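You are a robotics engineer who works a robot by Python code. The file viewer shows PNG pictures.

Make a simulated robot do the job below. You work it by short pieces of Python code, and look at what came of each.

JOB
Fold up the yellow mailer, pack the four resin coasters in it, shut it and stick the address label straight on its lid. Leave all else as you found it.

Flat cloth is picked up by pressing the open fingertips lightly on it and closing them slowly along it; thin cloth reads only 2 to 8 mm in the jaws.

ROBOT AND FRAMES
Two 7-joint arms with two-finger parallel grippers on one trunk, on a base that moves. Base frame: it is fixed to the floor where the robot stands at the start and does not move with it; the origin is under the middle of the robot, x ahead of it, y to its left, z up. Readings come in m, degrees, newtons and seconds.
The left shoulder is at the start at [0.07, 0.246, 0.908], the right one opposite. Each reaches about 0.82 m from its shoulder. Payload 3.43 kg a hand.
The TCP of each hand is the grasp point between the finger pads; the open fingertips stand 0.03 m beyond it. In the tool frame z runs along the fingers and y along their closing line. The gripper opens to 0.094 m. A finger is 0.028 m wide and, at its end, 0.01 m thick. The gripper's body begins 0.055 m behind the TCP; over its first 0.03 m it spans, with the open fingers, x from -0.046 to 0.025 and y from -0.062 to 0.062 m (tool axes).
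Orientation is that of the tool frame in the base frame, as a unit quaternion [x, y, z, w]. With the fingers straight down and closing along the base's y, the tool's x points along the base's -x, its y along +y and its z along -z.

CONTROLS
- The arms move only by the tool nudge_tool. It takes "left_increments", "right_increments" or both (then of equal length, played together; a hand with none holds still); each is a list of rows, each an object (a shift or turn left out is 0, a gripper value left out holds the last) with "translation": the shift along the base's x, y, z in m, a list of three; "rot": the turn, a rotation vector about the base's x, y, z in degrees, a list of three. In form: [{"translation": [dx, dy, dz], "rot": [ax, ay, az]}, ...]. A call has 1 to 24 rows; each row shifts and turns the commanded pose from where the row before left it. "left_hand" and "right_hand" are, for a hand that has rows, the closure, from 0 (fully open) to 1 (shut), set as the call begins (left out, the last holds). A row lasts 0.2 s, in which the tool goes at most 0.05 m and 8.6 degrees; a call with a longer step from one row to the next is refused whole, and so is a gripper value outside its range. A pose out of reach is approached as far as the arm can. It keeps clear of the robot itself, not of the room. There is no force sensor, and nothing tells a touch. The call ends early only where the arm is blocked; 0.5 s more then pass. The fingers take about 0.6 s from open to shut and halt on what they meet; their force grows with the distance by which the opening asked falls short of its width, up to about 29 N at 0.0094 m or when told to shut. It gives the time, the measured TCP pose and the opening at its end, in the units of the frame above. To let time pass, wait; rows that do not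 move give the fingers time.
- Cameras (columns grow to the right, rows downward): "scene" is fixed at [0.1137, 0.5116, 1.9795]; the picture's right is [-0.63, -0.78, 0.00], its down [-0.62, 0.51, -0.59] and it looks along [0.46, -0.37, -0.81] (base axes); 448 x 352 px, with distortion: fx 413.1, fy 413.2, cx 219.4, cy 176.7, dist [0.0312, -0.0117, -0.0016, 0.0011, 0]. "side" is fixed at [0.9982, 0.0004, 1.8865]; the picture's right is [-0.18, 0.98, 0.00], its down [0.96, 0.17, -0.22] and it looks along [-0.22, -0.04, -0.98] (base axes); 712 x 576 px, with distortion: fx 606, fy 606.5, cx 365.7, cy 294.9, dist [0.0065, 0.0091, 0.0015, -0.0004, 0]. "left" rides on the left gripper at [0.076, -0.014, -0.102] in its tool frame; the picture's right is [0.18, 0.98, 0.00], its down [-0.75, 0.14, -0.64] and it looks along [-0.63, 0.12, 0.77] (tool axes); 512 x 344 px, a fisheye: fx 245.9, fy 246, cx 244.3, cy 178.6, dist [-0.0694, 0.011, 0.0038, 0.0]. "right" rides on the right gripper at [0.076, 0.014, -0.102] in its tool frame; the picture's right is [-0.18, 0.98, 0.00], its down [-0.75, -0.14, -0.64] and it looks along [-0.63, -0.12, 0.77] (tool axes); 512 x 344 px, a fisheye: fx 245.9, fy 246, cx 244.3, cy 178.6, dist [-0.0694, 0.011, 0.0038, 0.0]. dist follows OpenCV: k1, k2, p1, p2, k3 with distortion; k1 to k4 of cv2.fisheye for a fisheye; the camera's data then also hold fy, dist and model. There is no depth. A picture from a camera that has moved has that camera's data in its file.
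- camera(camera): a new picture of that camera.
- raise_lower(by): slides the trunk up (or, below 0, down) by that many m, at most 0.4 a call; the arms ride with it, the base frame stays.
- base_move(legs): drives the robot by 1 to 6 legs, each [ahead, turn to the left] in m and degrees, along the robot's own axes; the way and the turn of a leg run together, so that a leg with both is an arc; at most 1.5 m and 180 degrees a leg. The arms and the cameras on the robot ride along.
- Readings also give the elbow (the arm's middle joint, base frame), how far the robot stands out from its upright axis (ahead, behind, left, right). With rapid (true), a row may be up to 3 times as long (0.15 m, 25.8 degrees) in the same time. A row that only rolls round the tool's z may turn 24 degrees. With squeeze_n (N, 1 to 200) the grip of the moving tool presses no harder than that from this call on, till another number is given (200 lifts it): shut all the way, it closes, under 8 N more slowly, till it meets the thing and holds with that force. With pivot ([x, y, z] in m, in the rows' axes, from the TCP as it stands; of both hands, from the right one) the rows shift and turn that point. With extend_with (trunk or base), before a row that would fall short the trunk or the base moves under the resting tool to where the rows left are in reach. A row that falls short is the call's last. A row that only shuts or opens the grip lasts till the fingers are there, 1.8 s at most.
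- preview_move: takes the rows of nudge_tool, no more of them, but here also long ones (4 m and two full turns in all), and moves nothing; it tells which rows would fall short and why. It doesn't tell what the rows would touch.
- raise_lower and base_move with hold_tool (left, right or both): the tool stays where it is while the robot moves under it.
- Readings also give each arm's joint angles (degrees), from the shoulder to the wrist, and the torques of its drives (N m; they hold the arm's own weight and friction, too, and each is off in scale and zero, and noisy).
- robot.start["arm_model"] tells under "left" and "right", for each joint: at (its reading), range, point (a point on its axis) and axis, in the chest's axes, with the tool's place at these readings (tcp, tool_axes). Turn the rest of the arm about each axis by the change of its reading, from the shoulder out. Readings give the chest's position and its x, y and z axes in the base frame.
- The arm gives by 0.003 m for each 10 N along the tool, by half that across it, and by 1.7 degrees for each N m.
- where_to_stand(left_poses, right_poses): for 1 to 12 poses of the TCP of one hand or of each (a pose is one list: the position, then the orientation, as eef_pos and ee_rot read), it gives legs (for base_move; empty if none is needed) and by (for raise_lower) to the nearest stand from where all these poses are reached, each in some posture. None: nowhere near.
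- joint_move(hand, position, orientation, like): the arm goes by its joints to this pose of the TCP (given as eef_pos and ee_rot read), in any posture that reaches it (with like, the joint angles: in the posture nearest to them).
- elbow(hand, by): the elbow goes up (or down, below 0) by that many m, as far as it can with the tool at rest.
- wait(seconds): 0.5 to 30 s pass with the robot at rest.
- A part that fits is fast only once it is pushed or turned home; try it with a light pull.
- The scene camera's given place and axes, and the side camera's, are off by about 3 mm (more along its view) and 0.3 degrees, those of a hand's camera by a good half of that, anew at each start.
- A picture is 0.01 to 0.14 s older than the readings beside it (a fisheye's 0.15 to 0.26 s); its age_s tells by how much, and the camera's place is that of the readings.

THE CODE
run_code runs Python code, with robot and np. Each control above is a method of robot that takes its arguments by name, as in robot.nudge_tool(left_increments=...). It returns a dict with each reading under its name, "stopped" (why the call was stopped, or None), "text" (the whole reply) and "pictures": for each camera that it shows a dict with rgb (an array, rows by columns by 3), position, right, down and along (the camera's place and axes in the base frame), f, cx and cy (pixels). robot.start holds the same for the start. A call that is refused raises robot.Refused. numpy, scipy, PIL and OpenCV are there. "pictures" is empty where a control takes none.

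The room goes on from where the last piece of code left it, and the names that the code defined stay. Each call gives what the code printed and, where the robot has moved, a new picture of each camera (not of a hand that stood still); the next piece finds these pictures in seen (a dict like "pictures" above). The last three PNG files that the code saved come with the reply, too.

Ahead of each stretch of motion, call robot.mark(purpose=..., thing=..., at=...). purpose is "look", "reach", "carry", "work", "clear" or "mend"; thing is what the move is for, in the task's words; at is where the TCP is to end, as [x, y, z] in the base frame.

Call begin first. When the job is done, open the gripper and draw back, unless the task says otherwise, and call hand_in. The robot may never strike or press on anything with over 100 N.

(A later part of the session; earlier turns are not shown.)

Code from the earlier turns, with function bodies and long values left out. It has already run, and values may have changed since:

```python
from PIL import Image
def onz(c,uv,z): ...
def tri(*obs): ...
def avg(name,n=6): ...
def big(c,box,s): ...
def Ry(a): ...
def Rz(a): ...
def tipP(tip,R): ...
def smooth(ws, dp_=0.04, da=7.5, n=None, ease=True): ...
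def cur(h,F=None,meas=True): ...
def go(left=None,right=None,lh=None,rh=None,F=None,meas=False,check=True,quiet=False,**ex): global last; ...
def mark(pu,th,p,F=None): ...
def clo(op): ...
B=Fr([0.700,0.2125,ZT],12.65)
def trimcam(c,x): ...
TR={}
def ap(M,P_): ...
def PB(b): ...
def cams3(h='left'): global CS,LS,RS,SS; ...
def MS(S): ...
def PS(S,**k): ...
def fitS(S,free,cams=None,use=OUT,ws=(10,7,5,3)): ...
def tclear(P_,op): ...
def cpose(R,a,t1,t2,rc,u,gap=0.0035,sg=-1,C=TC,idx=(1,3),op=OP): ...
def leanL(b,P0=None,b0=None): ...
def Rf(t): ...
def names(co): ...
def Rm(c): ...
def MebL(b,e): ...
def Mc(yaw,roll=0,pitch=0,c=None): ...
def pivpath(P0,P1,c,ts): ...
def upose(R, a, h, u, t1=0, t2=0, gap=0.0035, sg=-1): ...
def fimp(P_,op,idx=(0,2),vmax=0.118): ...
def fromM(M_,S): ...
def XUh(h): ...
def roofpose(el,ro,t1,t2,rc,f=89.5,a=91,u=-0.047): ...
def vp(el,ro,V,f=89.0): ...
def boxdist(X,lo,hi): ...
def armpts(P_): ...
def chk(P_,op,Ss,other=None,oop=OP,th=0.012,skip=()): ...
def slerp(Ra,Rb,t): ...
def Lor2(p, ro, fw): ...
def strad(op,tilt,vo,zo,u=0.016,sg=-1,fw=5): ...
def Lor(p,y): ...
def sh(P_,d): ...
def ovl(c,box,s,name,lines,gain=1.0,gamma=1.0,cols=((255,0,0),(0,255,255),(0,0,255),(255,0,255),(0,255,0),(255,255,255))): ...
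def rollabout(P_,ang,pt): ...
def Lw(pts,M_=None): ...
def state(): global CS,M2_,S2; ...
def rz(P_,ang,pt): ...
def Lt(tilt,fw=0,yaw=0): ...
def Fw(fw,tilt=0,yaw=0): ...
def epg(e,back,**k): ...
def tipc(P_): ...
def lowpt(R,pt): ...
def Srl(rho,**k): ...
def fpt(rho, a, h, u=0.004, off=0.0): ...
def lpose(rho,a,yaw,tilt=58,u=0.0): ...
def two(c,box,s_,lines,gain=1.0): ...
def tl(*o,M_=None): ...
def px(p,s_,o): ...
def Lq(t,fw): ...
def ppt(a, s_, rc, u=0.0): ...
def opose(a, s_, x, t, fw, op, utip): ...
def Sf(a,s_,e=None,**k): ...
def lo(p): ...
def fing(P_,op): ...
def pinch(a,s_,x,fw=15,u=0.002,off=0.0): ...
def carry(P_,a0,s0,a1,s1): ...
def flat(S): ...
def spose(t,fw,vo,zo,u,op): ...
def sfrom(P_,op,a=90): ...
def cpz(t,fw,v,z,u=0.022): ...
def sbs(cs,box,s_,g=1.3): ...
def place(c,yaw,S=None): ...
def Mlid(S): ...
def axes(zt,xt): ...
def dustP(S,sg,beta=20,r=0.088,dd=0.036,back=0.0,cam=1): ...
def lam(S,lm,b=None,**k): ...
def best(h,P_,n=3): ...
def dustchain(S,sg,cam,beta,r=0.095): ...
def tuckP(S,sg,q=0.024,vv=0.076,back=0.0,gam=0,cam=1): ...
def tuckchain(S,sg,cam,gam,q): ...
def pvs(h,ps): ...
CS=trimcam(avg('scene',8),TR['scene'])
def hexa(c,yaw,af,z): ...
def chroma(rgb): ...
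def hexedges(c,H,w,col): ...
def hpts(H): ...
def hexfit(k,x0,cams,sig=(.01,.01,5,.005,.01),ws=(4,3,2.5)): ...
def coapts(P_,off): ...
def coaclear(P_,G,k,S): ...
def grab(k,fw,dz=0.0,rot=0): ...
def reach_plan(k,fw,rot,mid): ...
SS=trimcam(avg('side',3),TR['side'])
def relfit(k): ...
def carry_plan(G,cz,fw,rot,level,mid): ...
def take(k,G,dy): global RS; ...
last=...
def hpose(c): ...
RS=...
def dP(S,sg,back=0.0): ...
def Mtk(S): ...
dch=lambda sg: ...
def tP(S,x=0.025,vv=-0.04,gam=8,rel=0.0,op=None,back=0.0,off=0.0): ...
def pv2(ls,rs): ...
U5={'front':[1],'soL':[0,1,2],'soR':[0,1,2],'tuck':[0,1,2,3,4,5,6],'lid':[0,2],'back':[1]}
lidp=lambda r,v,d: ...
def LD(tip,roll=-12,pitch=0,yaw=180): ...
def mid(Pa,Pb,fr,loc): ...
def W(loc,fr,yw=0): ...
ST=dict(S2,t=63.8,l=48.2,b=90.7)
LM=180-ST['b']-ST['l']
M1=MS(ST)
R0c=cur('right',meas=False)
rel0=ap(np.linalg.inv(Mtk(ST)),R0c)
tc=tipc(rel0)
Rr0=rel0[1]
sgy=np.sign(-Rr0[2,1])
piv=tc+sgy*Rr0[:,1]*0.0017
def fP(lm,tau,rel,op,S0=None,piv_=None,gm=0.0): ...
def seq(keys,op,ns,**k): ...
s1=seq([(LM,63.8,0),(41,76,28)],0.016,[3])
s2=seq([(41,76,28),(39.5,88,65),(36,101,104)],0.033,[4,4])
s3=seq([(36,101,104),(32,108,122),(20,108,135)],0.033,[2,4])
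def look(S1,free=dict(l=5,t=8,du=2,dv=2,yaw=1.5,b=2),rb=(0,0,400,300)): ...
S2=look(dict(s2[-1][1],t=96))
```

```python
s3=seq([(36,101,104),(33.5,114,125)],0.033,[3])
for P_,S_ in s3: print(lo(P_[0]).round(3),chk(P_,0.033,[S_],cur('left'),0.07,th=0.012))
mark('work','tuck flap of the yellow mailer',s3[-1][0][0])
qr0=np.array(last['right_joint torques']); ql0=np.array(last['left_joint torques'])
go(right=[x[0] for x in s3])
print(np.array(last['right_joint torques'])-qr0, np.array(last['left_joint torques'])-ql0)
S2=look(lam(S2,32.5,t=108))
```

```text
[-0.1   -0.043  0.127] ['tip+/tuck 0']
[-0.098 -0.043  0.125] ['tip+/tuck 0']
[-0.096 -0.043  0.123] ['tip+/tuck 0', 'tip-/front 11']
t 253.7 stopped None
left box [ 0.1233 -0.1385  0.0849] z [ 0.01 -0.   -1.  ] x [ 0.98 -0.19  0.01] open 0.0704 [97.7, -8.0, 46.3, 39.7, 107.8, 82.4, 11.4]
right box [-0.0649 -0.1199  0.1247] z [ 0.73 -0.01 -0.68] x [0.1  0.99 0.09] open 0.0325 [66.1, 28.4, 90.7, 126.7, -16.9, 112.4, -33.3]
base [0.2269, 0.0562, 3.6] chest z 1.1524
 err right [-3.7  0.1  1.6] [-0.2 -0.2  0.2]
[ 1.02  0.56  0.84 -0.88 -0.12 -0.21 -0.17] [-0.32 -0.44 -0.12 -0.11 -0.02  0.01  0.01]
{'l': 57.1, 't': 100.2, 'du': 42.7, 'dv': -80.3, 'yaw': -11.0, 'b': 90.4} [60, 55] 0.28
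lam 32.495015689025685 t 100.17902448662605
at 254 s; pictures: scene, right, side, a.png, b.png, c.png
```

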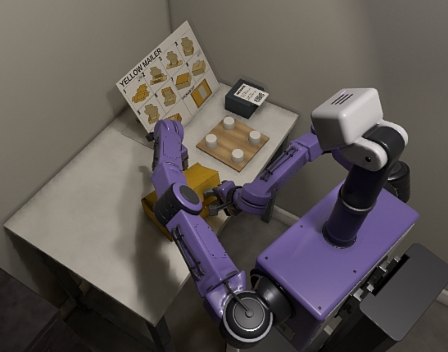

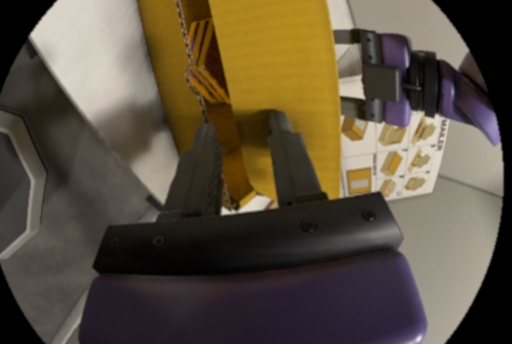

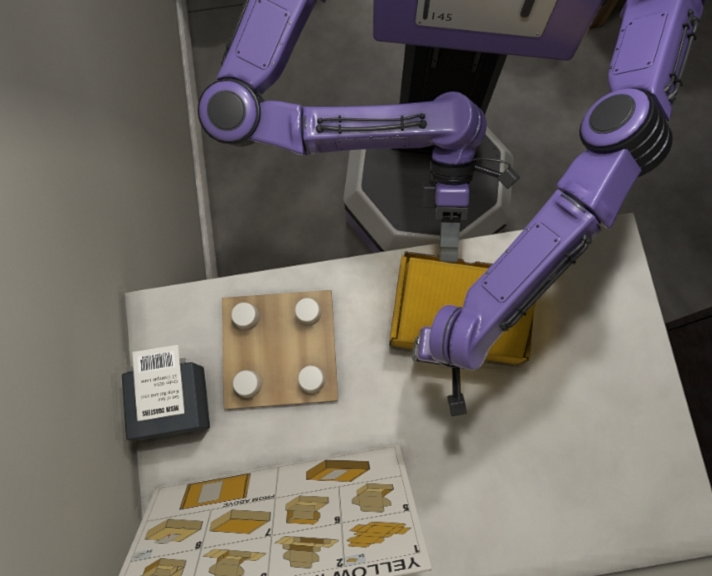

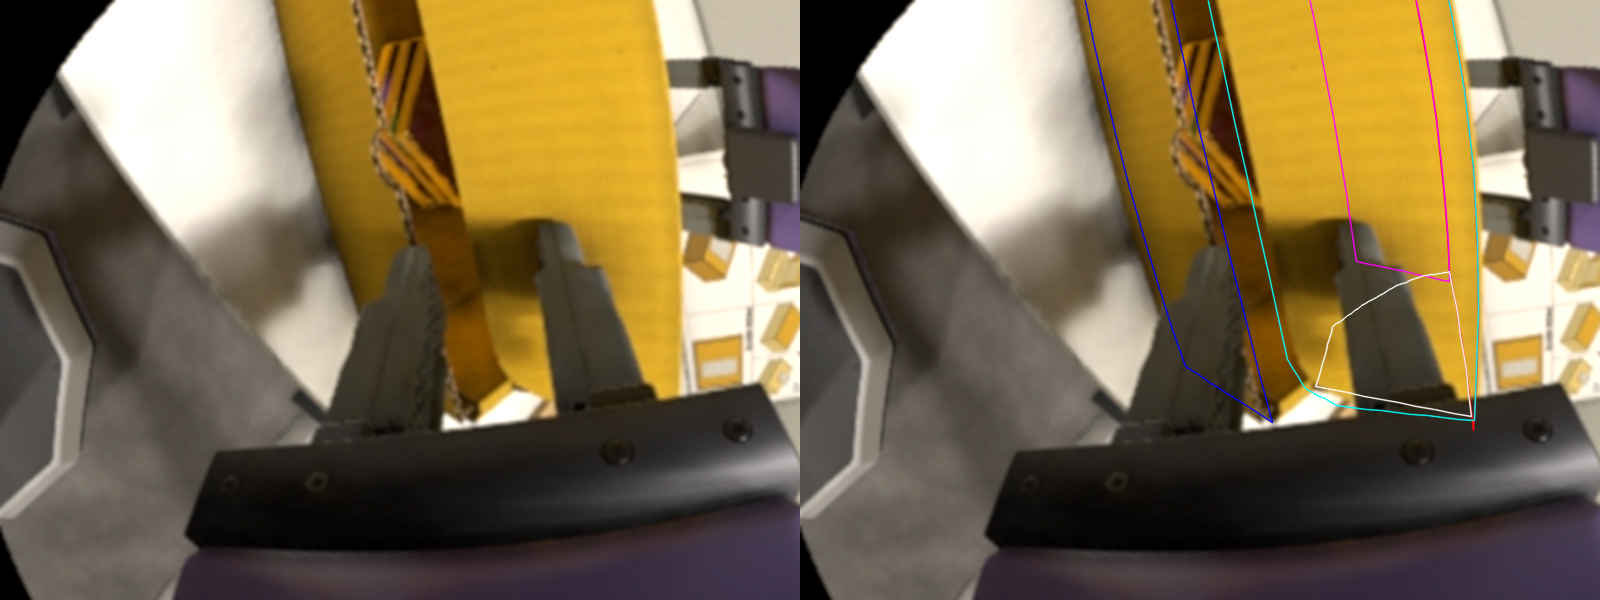

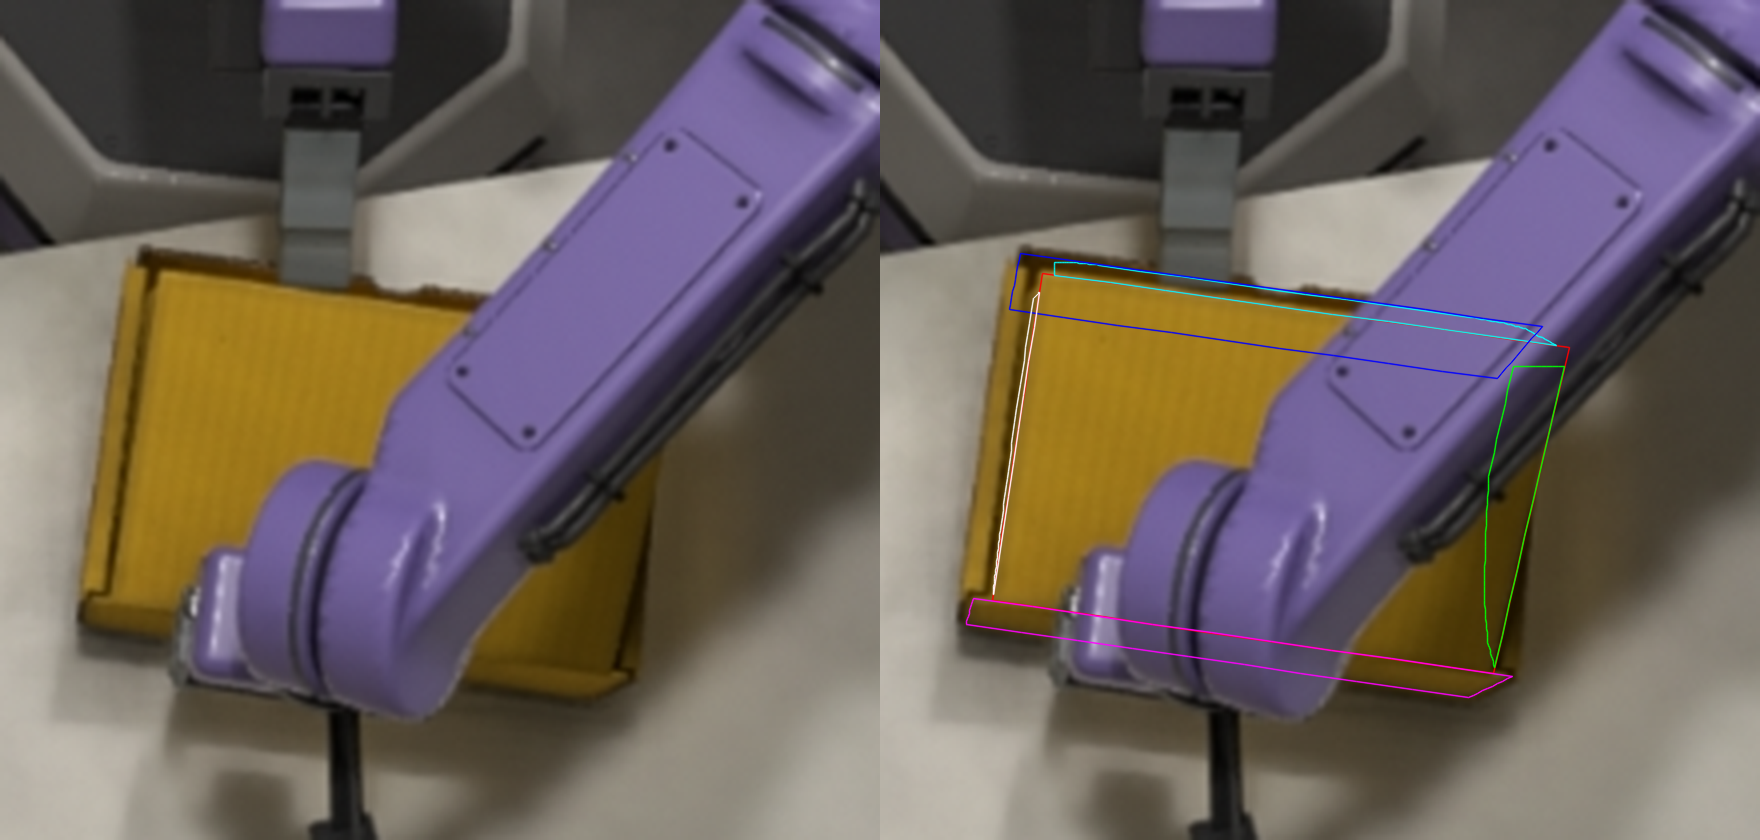

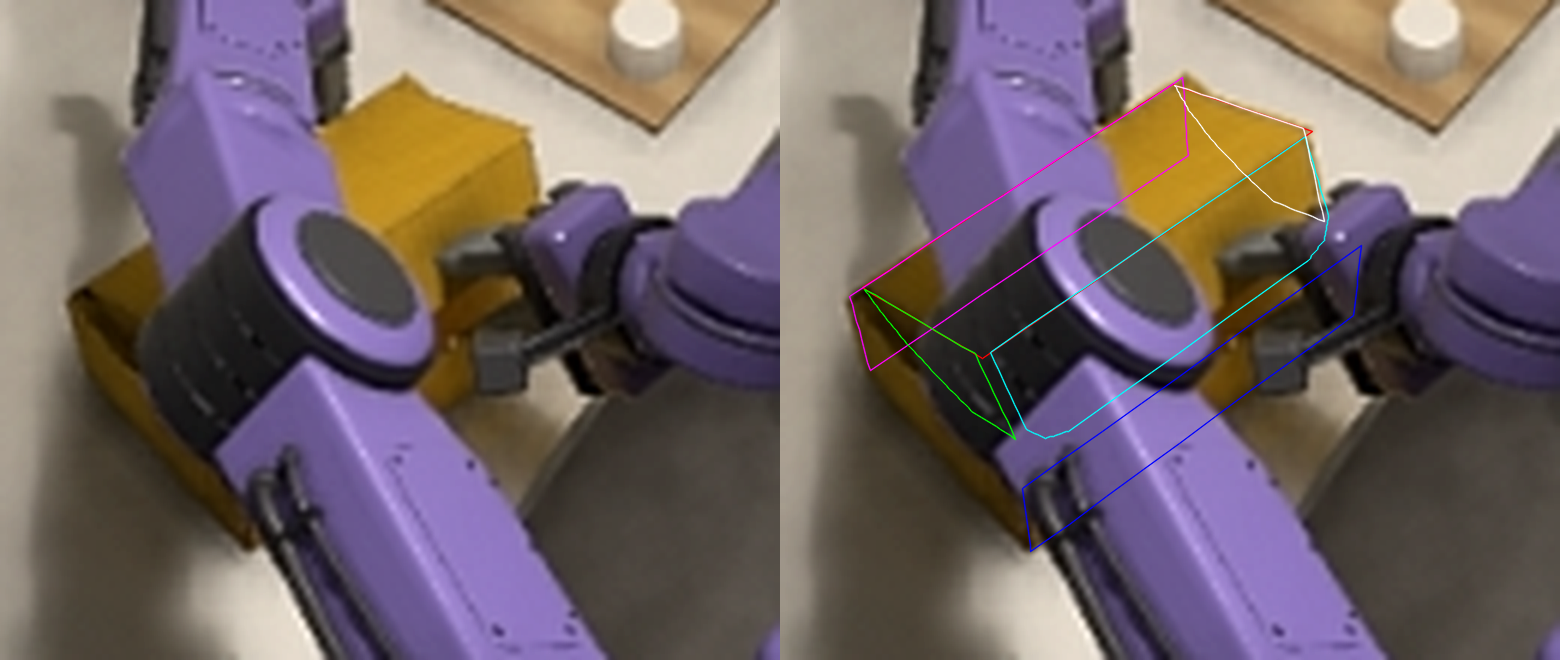

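```python
s4=seq([(33.5,114,125),(20,113,139)],0.033,[5])
for P_,S_ in s4: print(lo(P_[0]).round(3),np.degrees(np.arcsin(P_[1][2,2])).round(0),chk(P_,0.033,[S_],cur('left'),0.07,th=0.014))
mark('work','tuck flap of the yellow mailer',s4[-1][0][0])
qr0=np.array(last['right_joint torques']); ql0=np.array(last['left_joint torques'])
go(right=[x[0] for x in s4[:3]])
print(np.array(last['right_joint torques'])-qr0, np.array(last['left_joint torques'])-ql0)
U6=dict(U5,tuck=[0,1,2,3,4,5,6]); 
S2=look(lam(S2,24.5,t=107),dict(l=4,t=0.5,du=2,dv=2,yaw=1.5,b=2))
```

```text
[-0.098 -0.043  0.117] -44.0 ['tip+/tuck 0', 'tip-/front 9']
[-0.1   -0.043  0.111] -44.0 ['tip+/tuck 0', 'tip-/front 8']
[-0.101 -0.043  0.105] -44.0 ['fin+/tuck 14', 'tip+/tuck 0', 'tip-/front 10']
[-0.103 -0.043  0.099] -45.0 ['fin+/tuck 13', 'tip+/front 14', 'tip+/tuck 0', 'tip-/front 12']
[-0.103 -0.043  0.092] -45.0 ['fin+/tuck 12', 'tip+/front 9', 'tip+/tuck 0', 'tip-/front 13']
t 254.6 stopped None
left box [ 0.1236 -0.1385  0.085 ] z [ 0.01 -0.   -1.  ] x [ 0.98 -0.19  0.01] open 0.0703 [97.6, -8.0, 46.3, 39.6, 107.8, 82.4, 11.4]
right box [-0.0695 -0.12    0.1056] z [ 0.72 -0.01 -0.7 ] x [0.1  0.99 0.09] open 0.0325 [62.9, 28.5, 90.3, 125.7, -18.4, 110.8, -32.5]
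base [0.227, 0.0562, 3.6] chest z 1.1532
 err right [-3.2 -1.   0.8] [-0.  -0.1 -0.2]
[-0.3  -1.03 -0.36  1.57 -0.12 -0.07  0.17] [-0.11  0.35  0.04  0.57  0.08  0.04 -0.03]
{'l': 65.0, 't': 107.0, 'du': 42.4, 'dv': -80.4, 'yaw': -11.0, 'b': 90.1} [45, 56] 0.27
lam 24.90928460066796 t 106.99256675389557
at 255 s; pictures: scene, right, side, a.png, b.png, c.png
```

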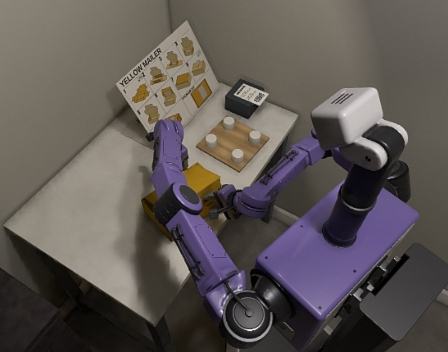

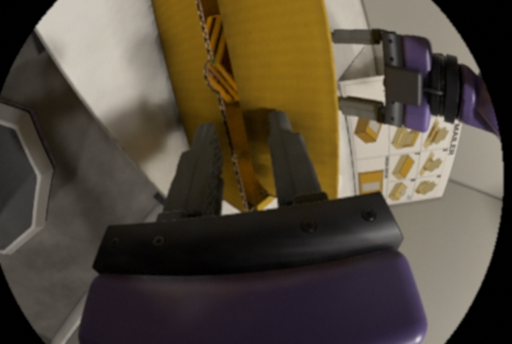

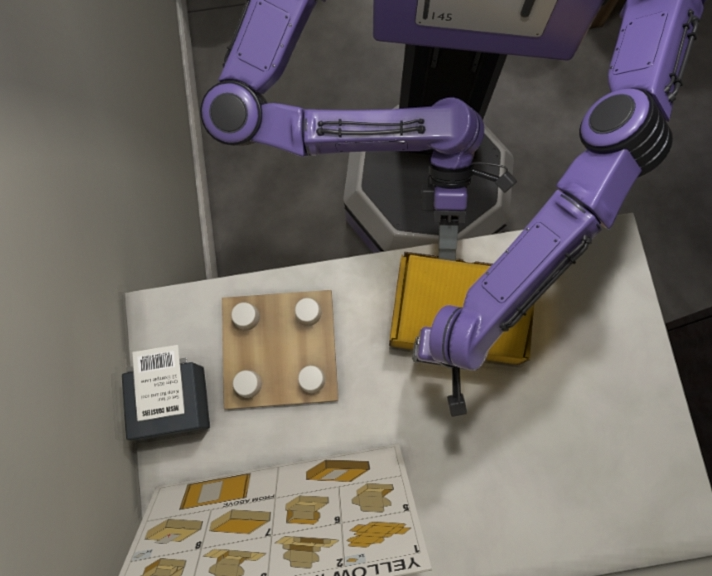

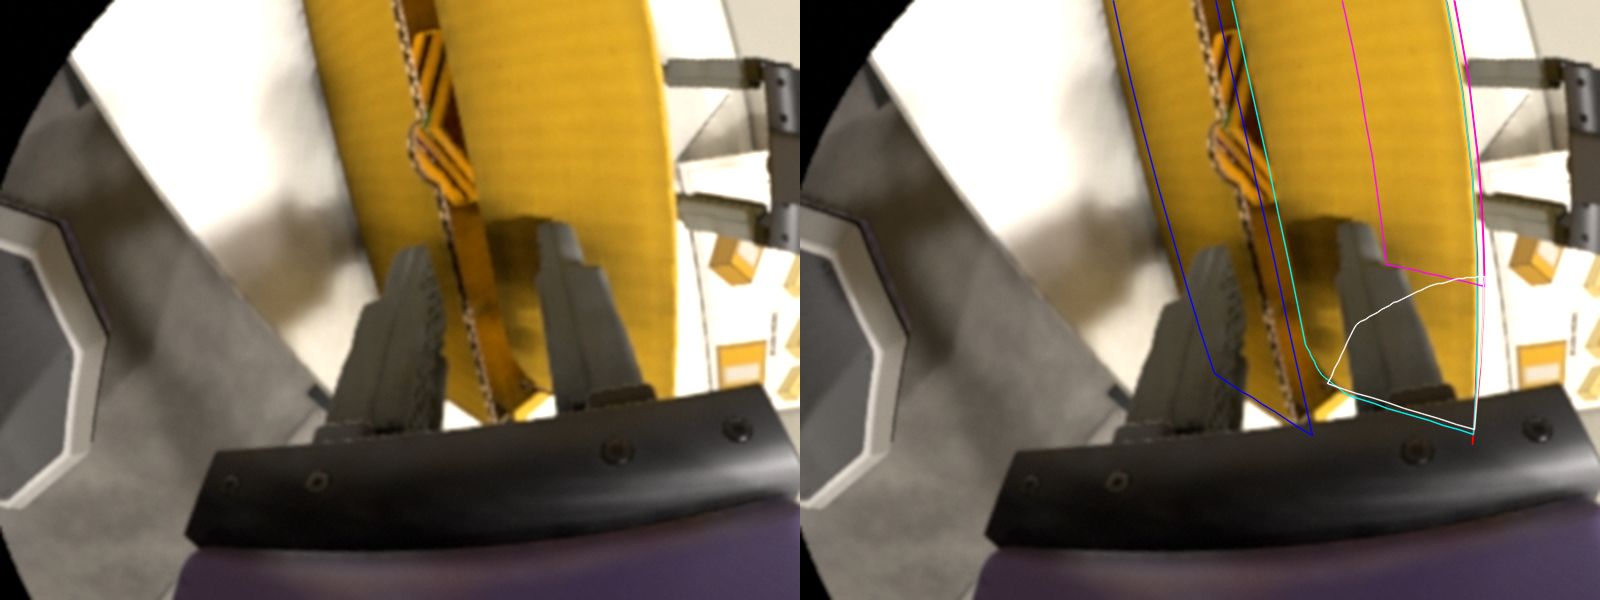

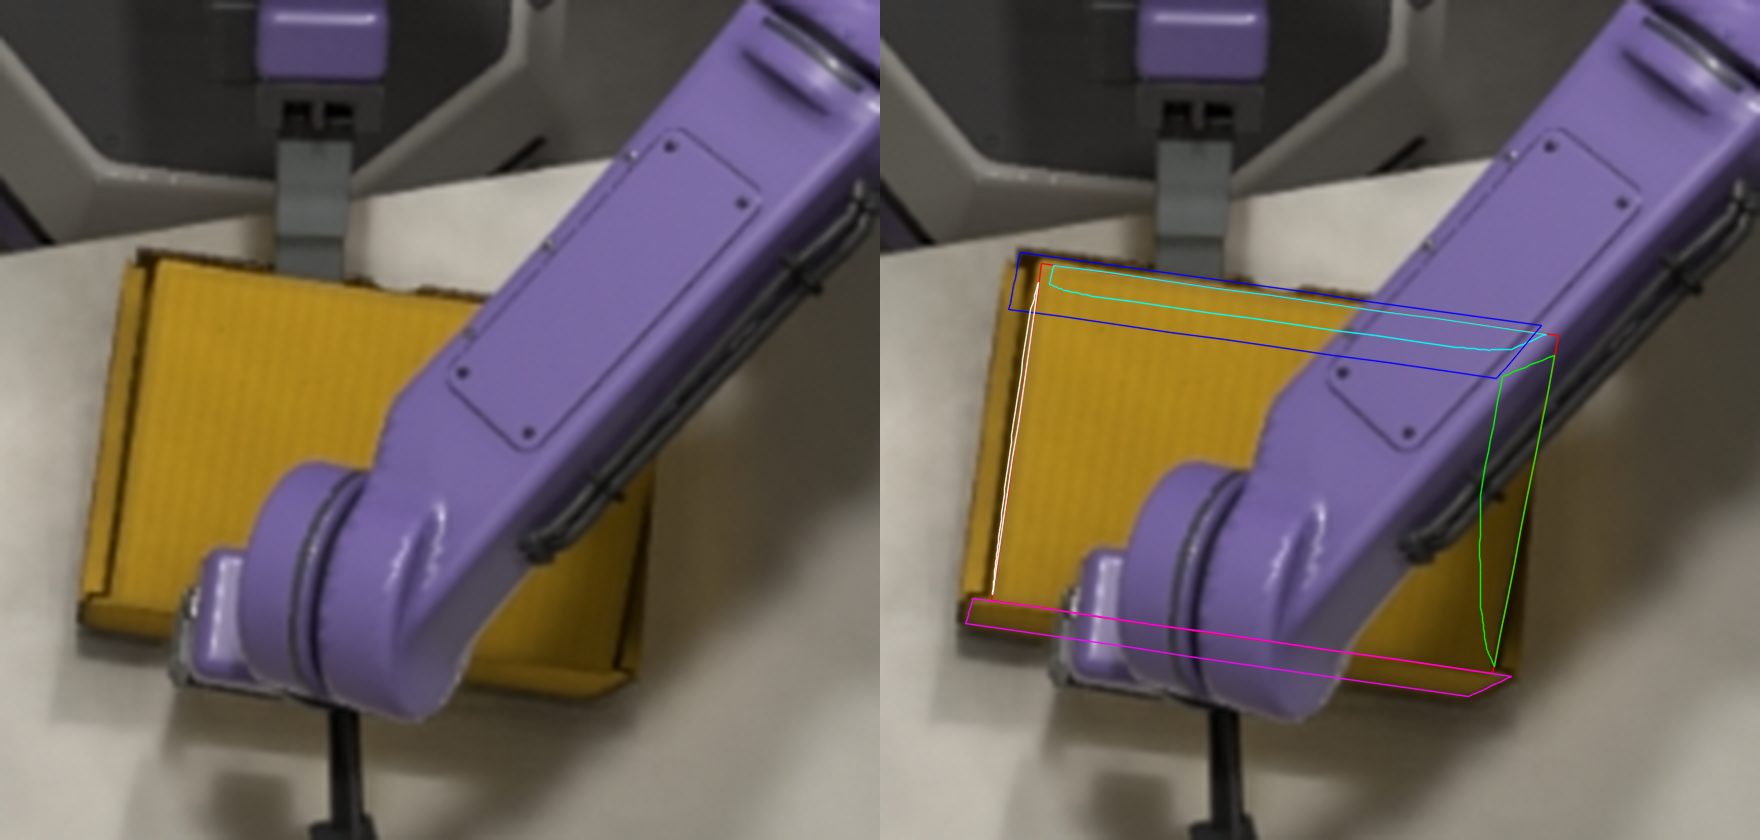

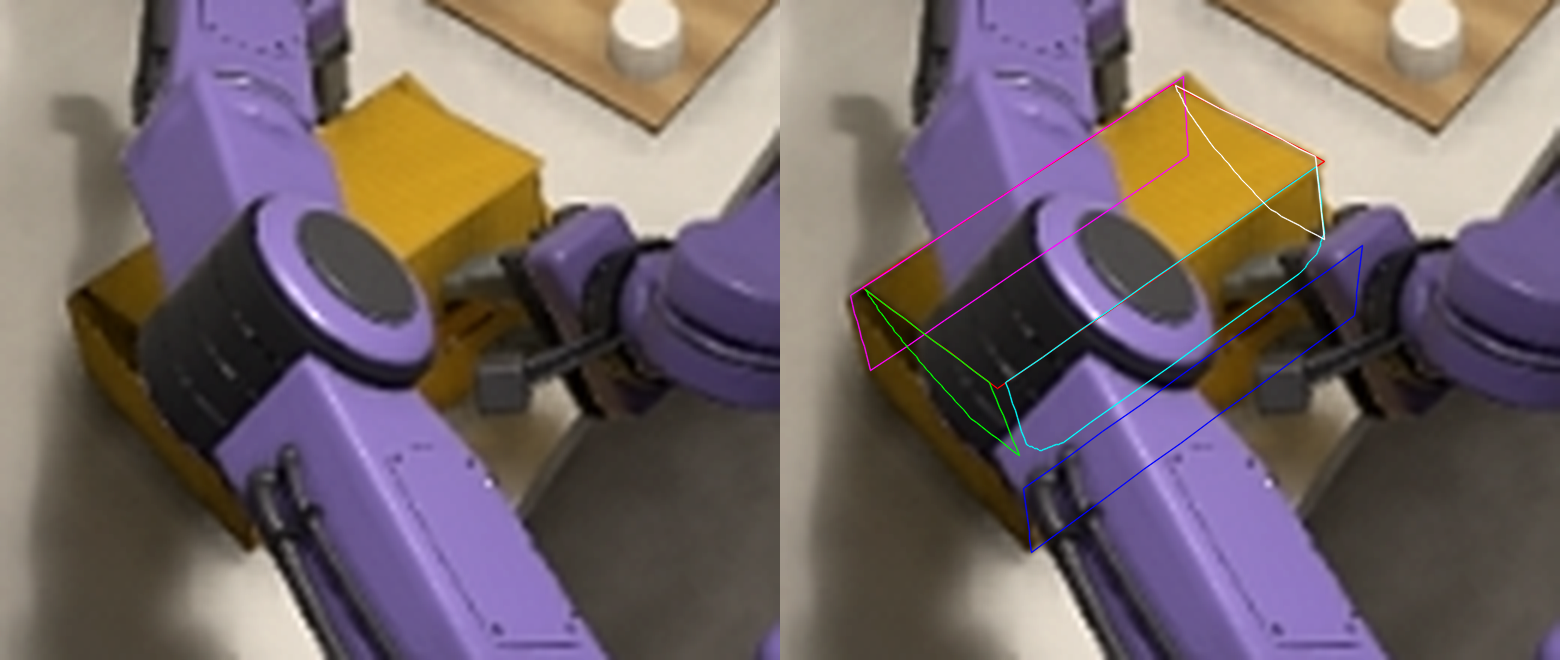

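```python
ST2=dict(S2); ST=dict(ST,du=42.5,dv=-80.4,yaw=-11.0,b=90.3); 
M1=MS(ST); iM1=np.linalg.inv(M1); RB=M1[:3,:3]
S0_=dict(ST,du=42.8,dv=-81.3,yaw=-10.8,b=90.7)   # frame in which the right hand's contact was defined
s5=seq([(25.4,113.4,133.4),(19.5,106,133)],0.033,[3],S0=S0_)
print(np.abs(fP(25.4,113.4,133.4,0.033,S0=S0_)[0][0]-cur('right',meas=False)[0]))
def lidtop(lm,r,v=-0.02,d=0.0):
    e=lo((Mlid(lam(ST,lm))@np.array([.15+r,v,0.0-d,1]))[:3]); return e
for lm in (19.5,10,0): print(lm,lidtop(lm,0.125))
def LP(lm,d=0.0,r=0.125,v=-0.02):
    e=lidtop(lm,r,v); return LD((e[0]+0.013,e[1],e[2]+d),roll=0)
Lc=cur('left',meas=False)
ways=[Lc,LD((0.097,-0.025,0.085),roll=0),LD((0.07,-0.023,0.116),roll=0),LD((0.01,-0.02,0.137),roll=0),LP(19.5,0.012),LP(19.5,0.001)]
lp=smooth(ways,0.028,6)
n=len(lp); rr=[x[0] for x in s5]+[s5[-1][0]]*(n-3)
Sx=[lam(ST,x,t=105) for x in [23.5,21.5]+[19.5]*(n-2)]
for i in range(n): print(i,lo(tipc(lp[i])).round(3),chk(lp[i],0.07,[Sx[i]],rr[i],0.033,th=0.012),chk(rr[i],0.033,[Sx[i]],th=0.012,skip=('tuck',)))
print(pv2(lp,rr))
```

```text
[0.00000603 0.00000828 0.        ]
19.5 [-0.04322479 -0.02        0.12013878]
10 [-0.04873581 -0.02        0.1001822 ]
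0 [-0.05089532 -0.02        0.07849897]
0 [ 0.096 -0.026  0.073] ['tip+/back 6', 'tip+/lid 6', 'tip-/back 6', 'tip-/lid 6'] []
1 [ 0.092 -0.024  0.098] [] ['tip+/front 10']
2 [ 0.072 -0.023  0.115] [] ['tip+/front 5']
3 [ 0.049 -0.022  0.127] [] ['tip+/front 5']
4 [ 0.024 -0.02   0.136] [] ['tip+/front 5']
5 [-0.003 -0.02   0.137] [] ['tip+/front 5']
6 [-0.029 -0.02   0.133] [] ['tip+/front 5']
7 [-0.03  -0.02   0.121] ['tip+/lid 1', 'tip-/lid 1'] ['tip+/front 5']
every row is in reach
at 255 s; pictures: scene, side
```

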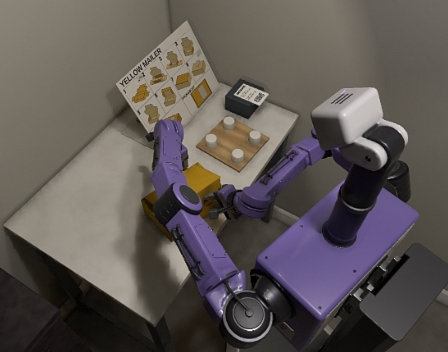

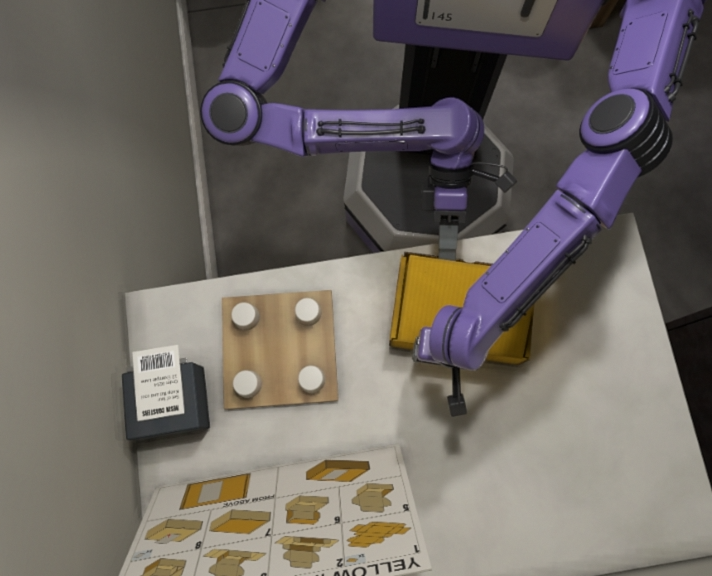

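```python
s5=seq([(25.4,113.4,133.4),(20.3,106,133)],0.033,[3],S0=S0_)
ways=[Lc,LD((0.097,-0.025,0.085),roll=0),LD((0.07,-0.023,0.116),roll=0),LD((0.01,-0.02,0.138),roll=0),LP(20,0.012),LP(20,0.001)]
lp=[Lc]+smooth(ways,0.028,6)
n=len(lp); rr=[x[0] for x in s5]+[s5[-1][0]]*(n-3)
mark('reach','lid of the yellow mailer',lp[-1][0])
go(left=lp,right=rr)
S2=look(lam(ST,19.5,t=100),dict(l=4,t=0.5,du=4,dv=2,yaw=1.5,b=2))
```

```text
t 256.8 stopped None
left box [ 0.0072 -0.109   0.1541] z [ 0.01 -0.01 -1.  ] x [ 0.98 -0.2   0.01] open 0.0703 [121.7, 8.1, 49.3, 88.0, 107.8, 71.9, 36.2]
right box [-0.0738 -0.1188  0.0946] z [ 0.69 -0.01 -0.72] x [0.11 0.99 0.09] open 0.0326 [61.9, 28.2, 90.2, 124.9, -16.9, 110.1, -32.1]
base [0.2269, 0.0562, 3.6] chest z 1.1528
 err left [-0.8 -0.5  1.9] [-0.3 -0.3 -0.3]
 err right [-1.3 -1.   0.2] [-0.2  0.2 -0.1]
{'l': 70.8, 't': 100.0, 'du': 48.8, 'dv': -83.0, 'yaw': -8.8, 'b': 89.9} [57, 15] 0.27
lam 19.273305747323533 t 100.00953102955219
at 257 s; pictures: scene, right, left, side, a.png, b.png, c.png
```

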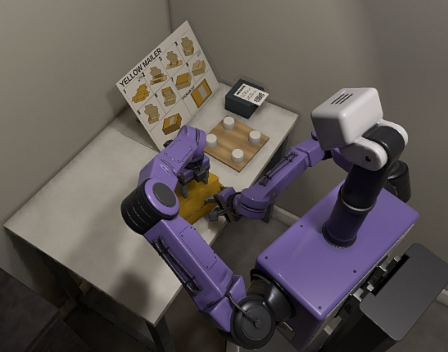

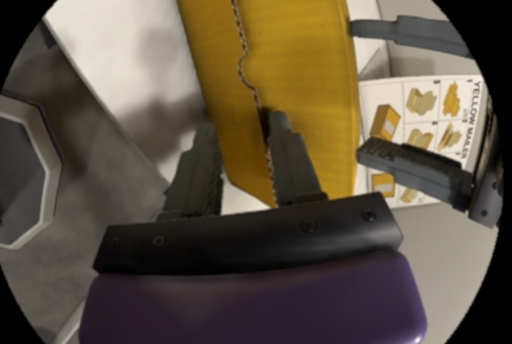

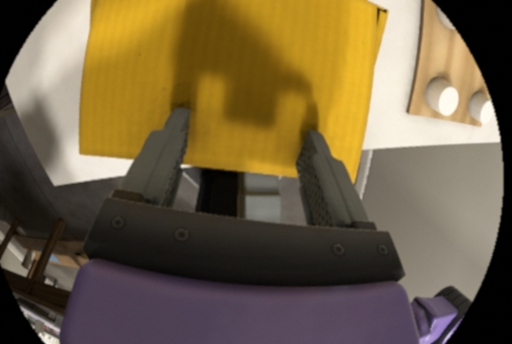

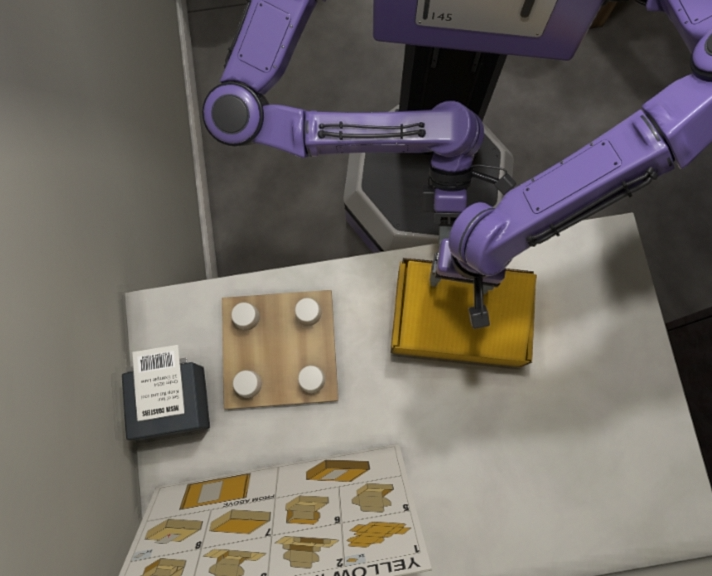

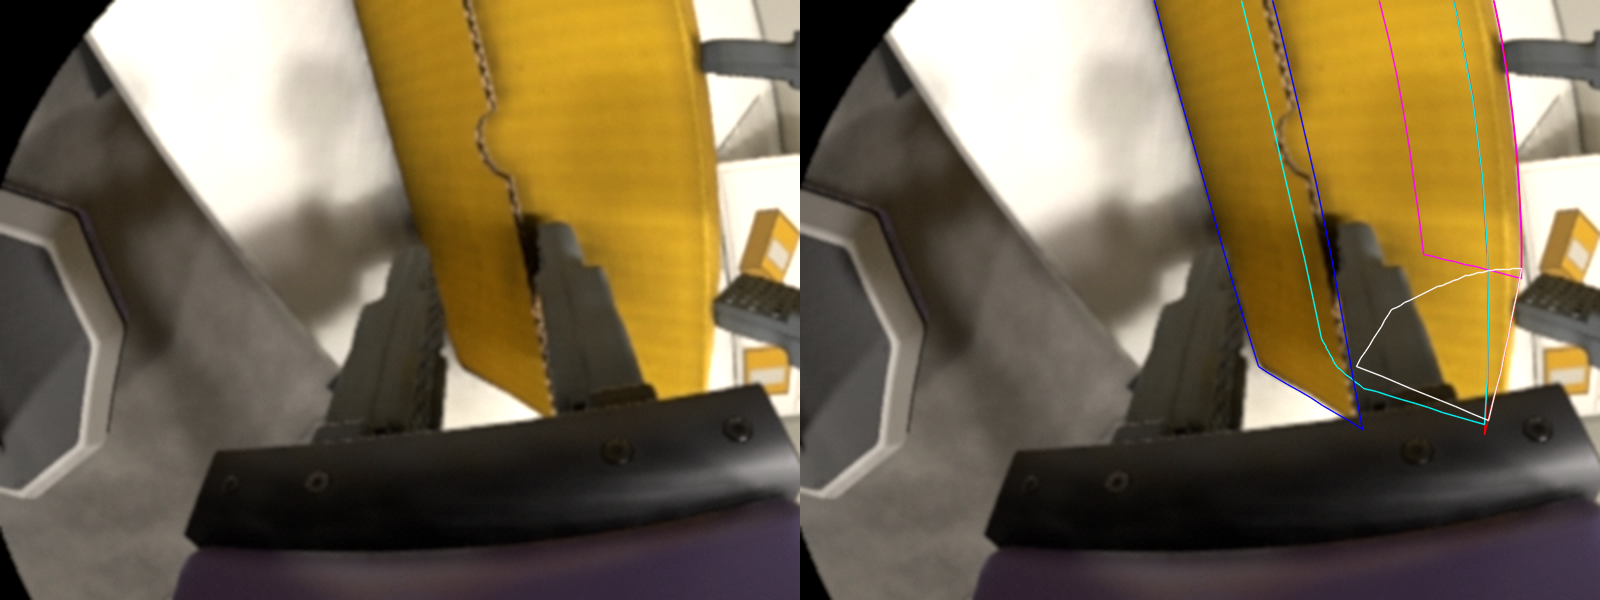

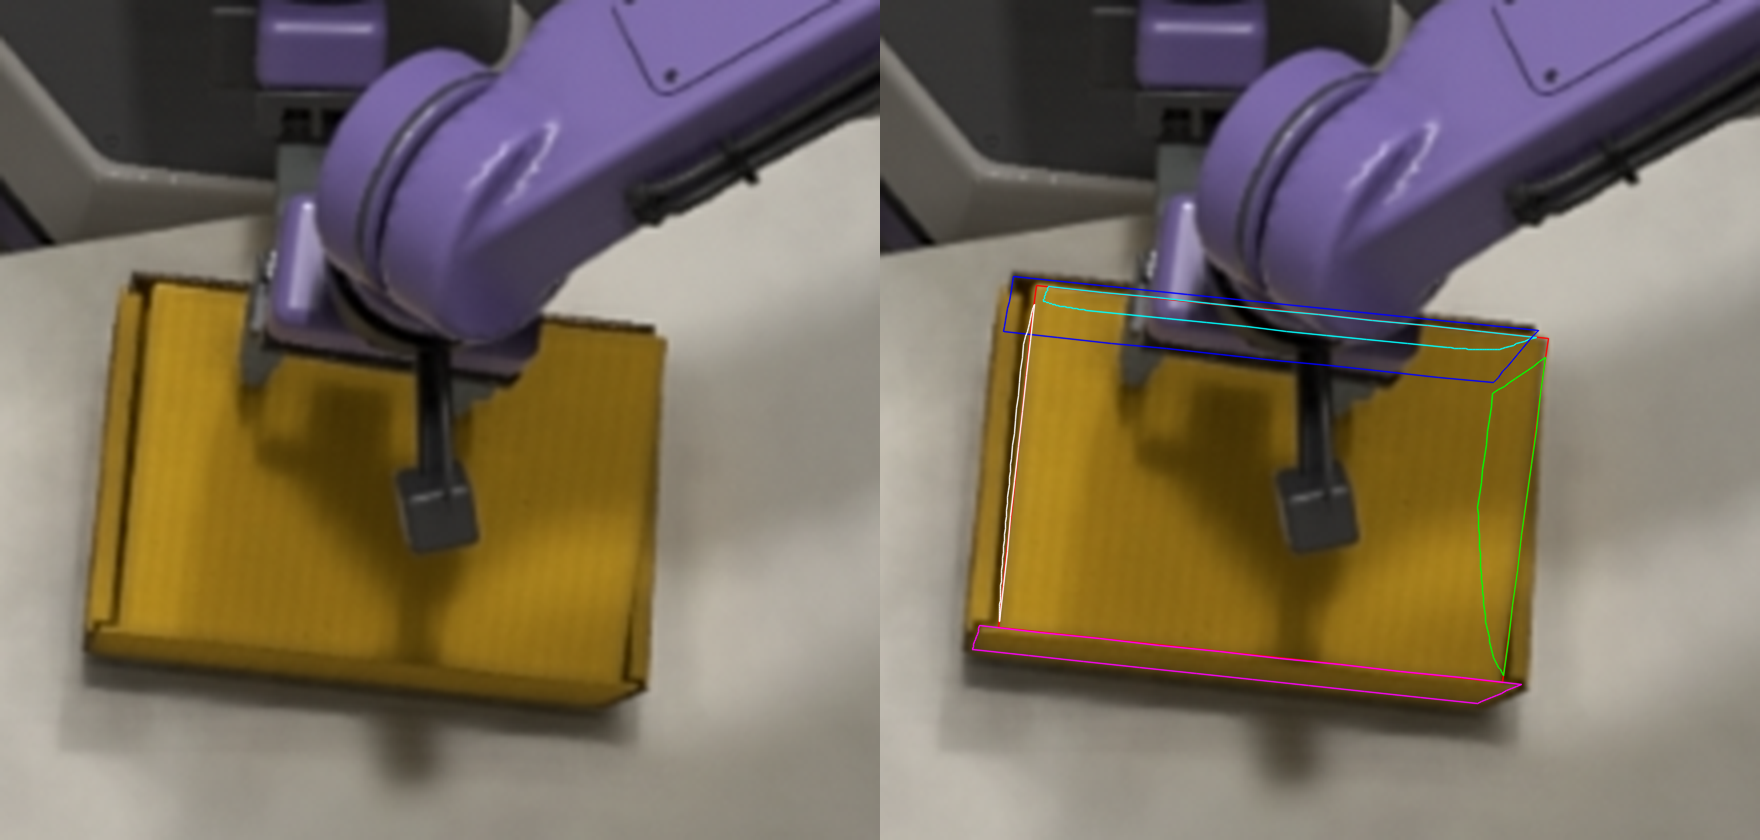

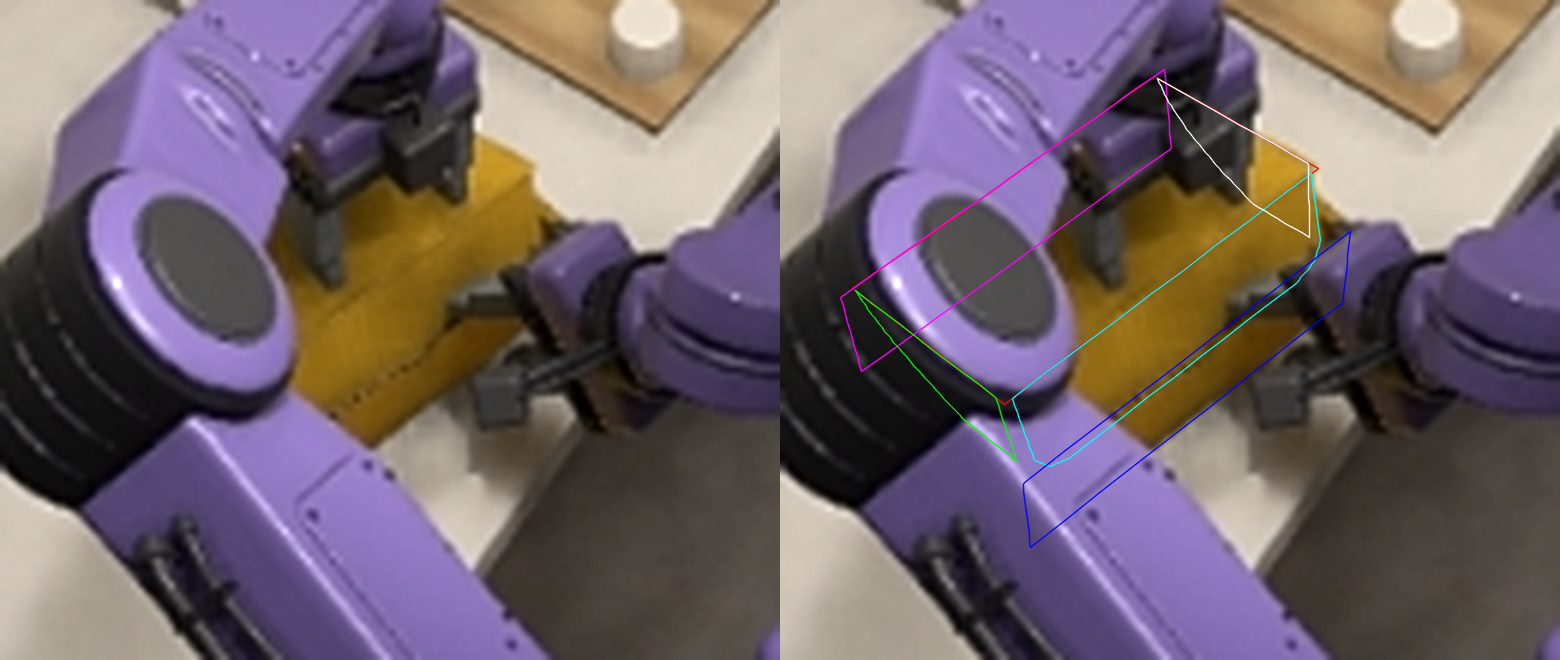

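```python
SS8=trimcam(avg('side',8),TR['side']); CS8=trimcam(avg('scene',8),TR['scene'])
Image.fromarray(np.clip(big(SS8,(110,330,225,455),8),0,255).astype(np.uint8)).save('a.png')
Image.fromarray(np.clip(big(CS8,(215,68,280,125),14),0,255).astype(np.uint8)).save('b.png')
```

```text
at 257 s; pictures: a.png, b.png
```

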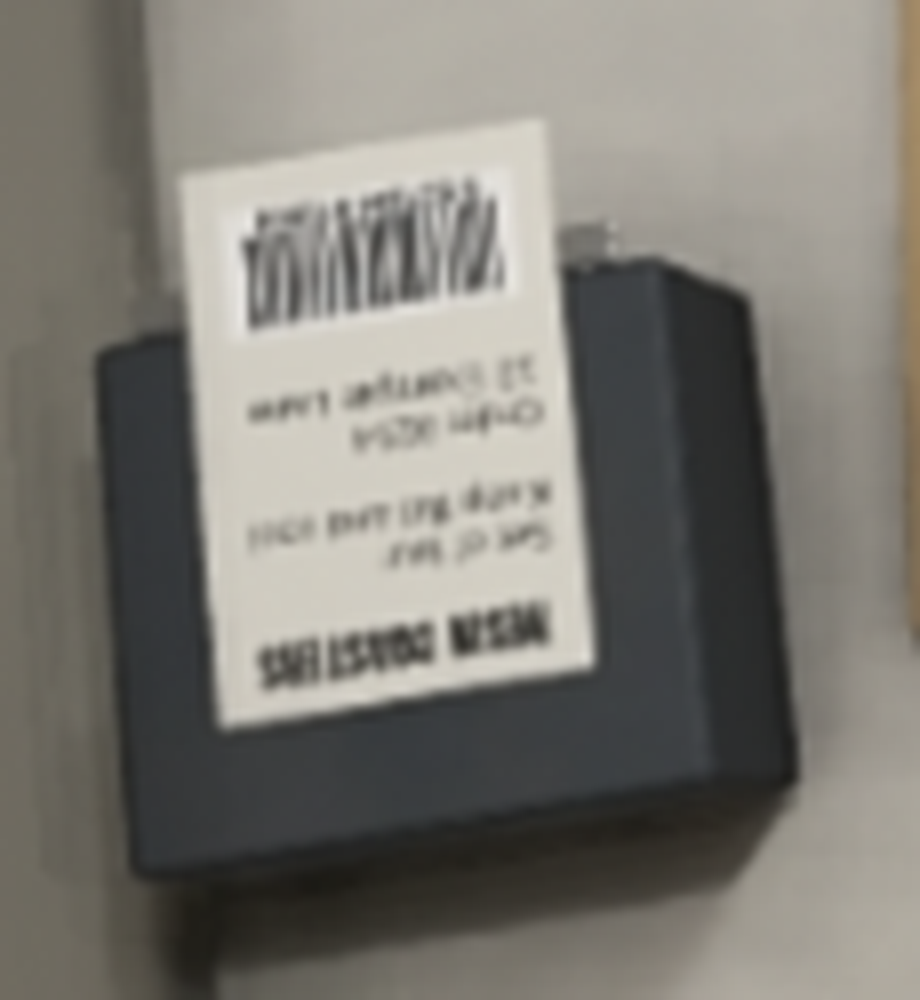

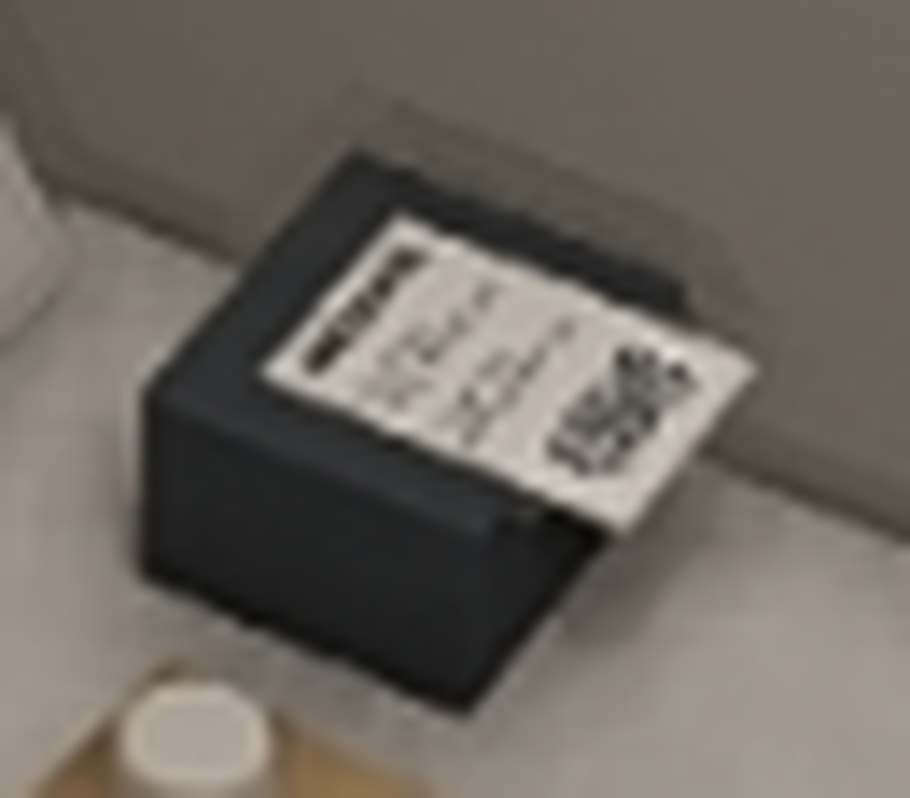

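```python
sa=lambda p:px(p,8,(110,330)); sc=lambda p:px(p,14,(215,68))
pairs={'near-right':((179,176),(760,370)),'near-left':((546,116),(623,536)),'far-left':((597,667),(258,372)),'far-right':((219,731),(398,211)),
'pr near-right':((95,350),(688,285)),'pr near-left':((665,258),(495,520)),'pr far-left':((712,778),(142,393)),'pr far-right':((133,878),(355,148)),'pr bottom near-left':((750,292),(468,718)),'pr bottom far-left':((800,778),(138,575))}
LC={}
for k,(a,b) in pairs.items():
    X,e=tri((SS8,sa(a)),(CS8,sc(b))); LC[k]=B.l(X); print(k,B.l(X).round(4),e)
for z in (0.07,0.06,0.05): print('lip',z,B.l(onz(SS8,sa((612,220)),0.8+z)).round(4),B.l(onz(SS8,sa((618,262)),0.8+z)).round(4))
c_=np.array([LC[k] for k in ('near-right','near-left','far-left','far-right')])
print(np.linalg.norm(c_-np.roll(c_,1,0),axis=1))
d=(c_[2]+c_[3]-c_[0]-c_[1])/2; print('dir',np.degrees(np.arctan2(d[1],d[0])),np.degrees(np.arctan2(d[2],np.hypot(*d[:2]))))
# table's right edge and the wall
for uv in ((124,293),(128,340),(139,460),(143,500)): print('table edge',B.l(onz(SS8,np.array(uv,float),0.8)).round(3))
for uv in ((181,20),(192,150),(204,270)): print('wall foot',B.l(onz(SS8,np.array(uv,float),0.07)).round(3))
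```

```text
near-right [ 0.0922 -0.6607  0.0712] [array([0.6, 0.4]), array([ 0.3, -0.1])]
near-left [ 0.0838 -0.5831  0.072 ] [array([0.9, 0.7]), array([ 0.5, -0.2])]
far-left [ 0.1987 -0.5691  0.0763] [array([0.6, 0.5]), array([ 0.3, -0.1])]
far-right [ 0.2075 -0.6462  0.0767] [array([0.4, 0.3]), array([ 0.2, -0.1])]
pr near-right [ 0.128  -0.677   0.0713] [array([0.5, 0.4]), array([ 0.2, -0.1])]
pr near-left [ 0.1135 -0.5587  0.0772] [array([-0.7, -0.6]), array([-0.4,  0.1])]
pr far-left [ 0.222  -0.5465  0.0716] [array([0.6, 0.5]), array([ 0.3, -0.1])]
pr far-right [ 0.2358 -0.6641  0.0728] [array([0.4, 0.3]), array([ 0.2, -0.1])]
pr bottom near-left [ 0.1141 -0.5586  0.0021] [array([0.5, 0.3]), array([ 0.3, -0.1])]
pr bottom far-left [ 0.2215 -0.5456  0.0032] [array([0.6, 0.5]), array([ 0.3, -0.1])]
lip 0.07 [ 0.105  -0.5708  0.07  ] [ 0.114  -0.5694  0.07  ]
lip 0.06 [ 0.1037 -0.5737  0.06  ] [ 0.1127 -0.5723  0.06  ]
lip 0.05 [ 0.1023 -0.5766  0.05  ] [ 0.1114 -0.5752  0.05  ]
[0.11631466 0.07808258 0.11577966 0.07760992]
dir 7.058673215234628 2.4200246918175625
table edge [-0.029 -0.708  0.   ]
table edge [ 0.059 -0.697  0.   ]
table edge [ 0.271 -0.669  0.   ]
table edge [ 0.337 -0.66   0.   ]
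wall foot [-1.167 -0.842 -0.73 ]
wall foot [-0.68  -0.797 -0.73 ]
wall foot [-0.273 -0.754 -0.73 ]
at 257 s; pictures: none, as the robot has not moved
```

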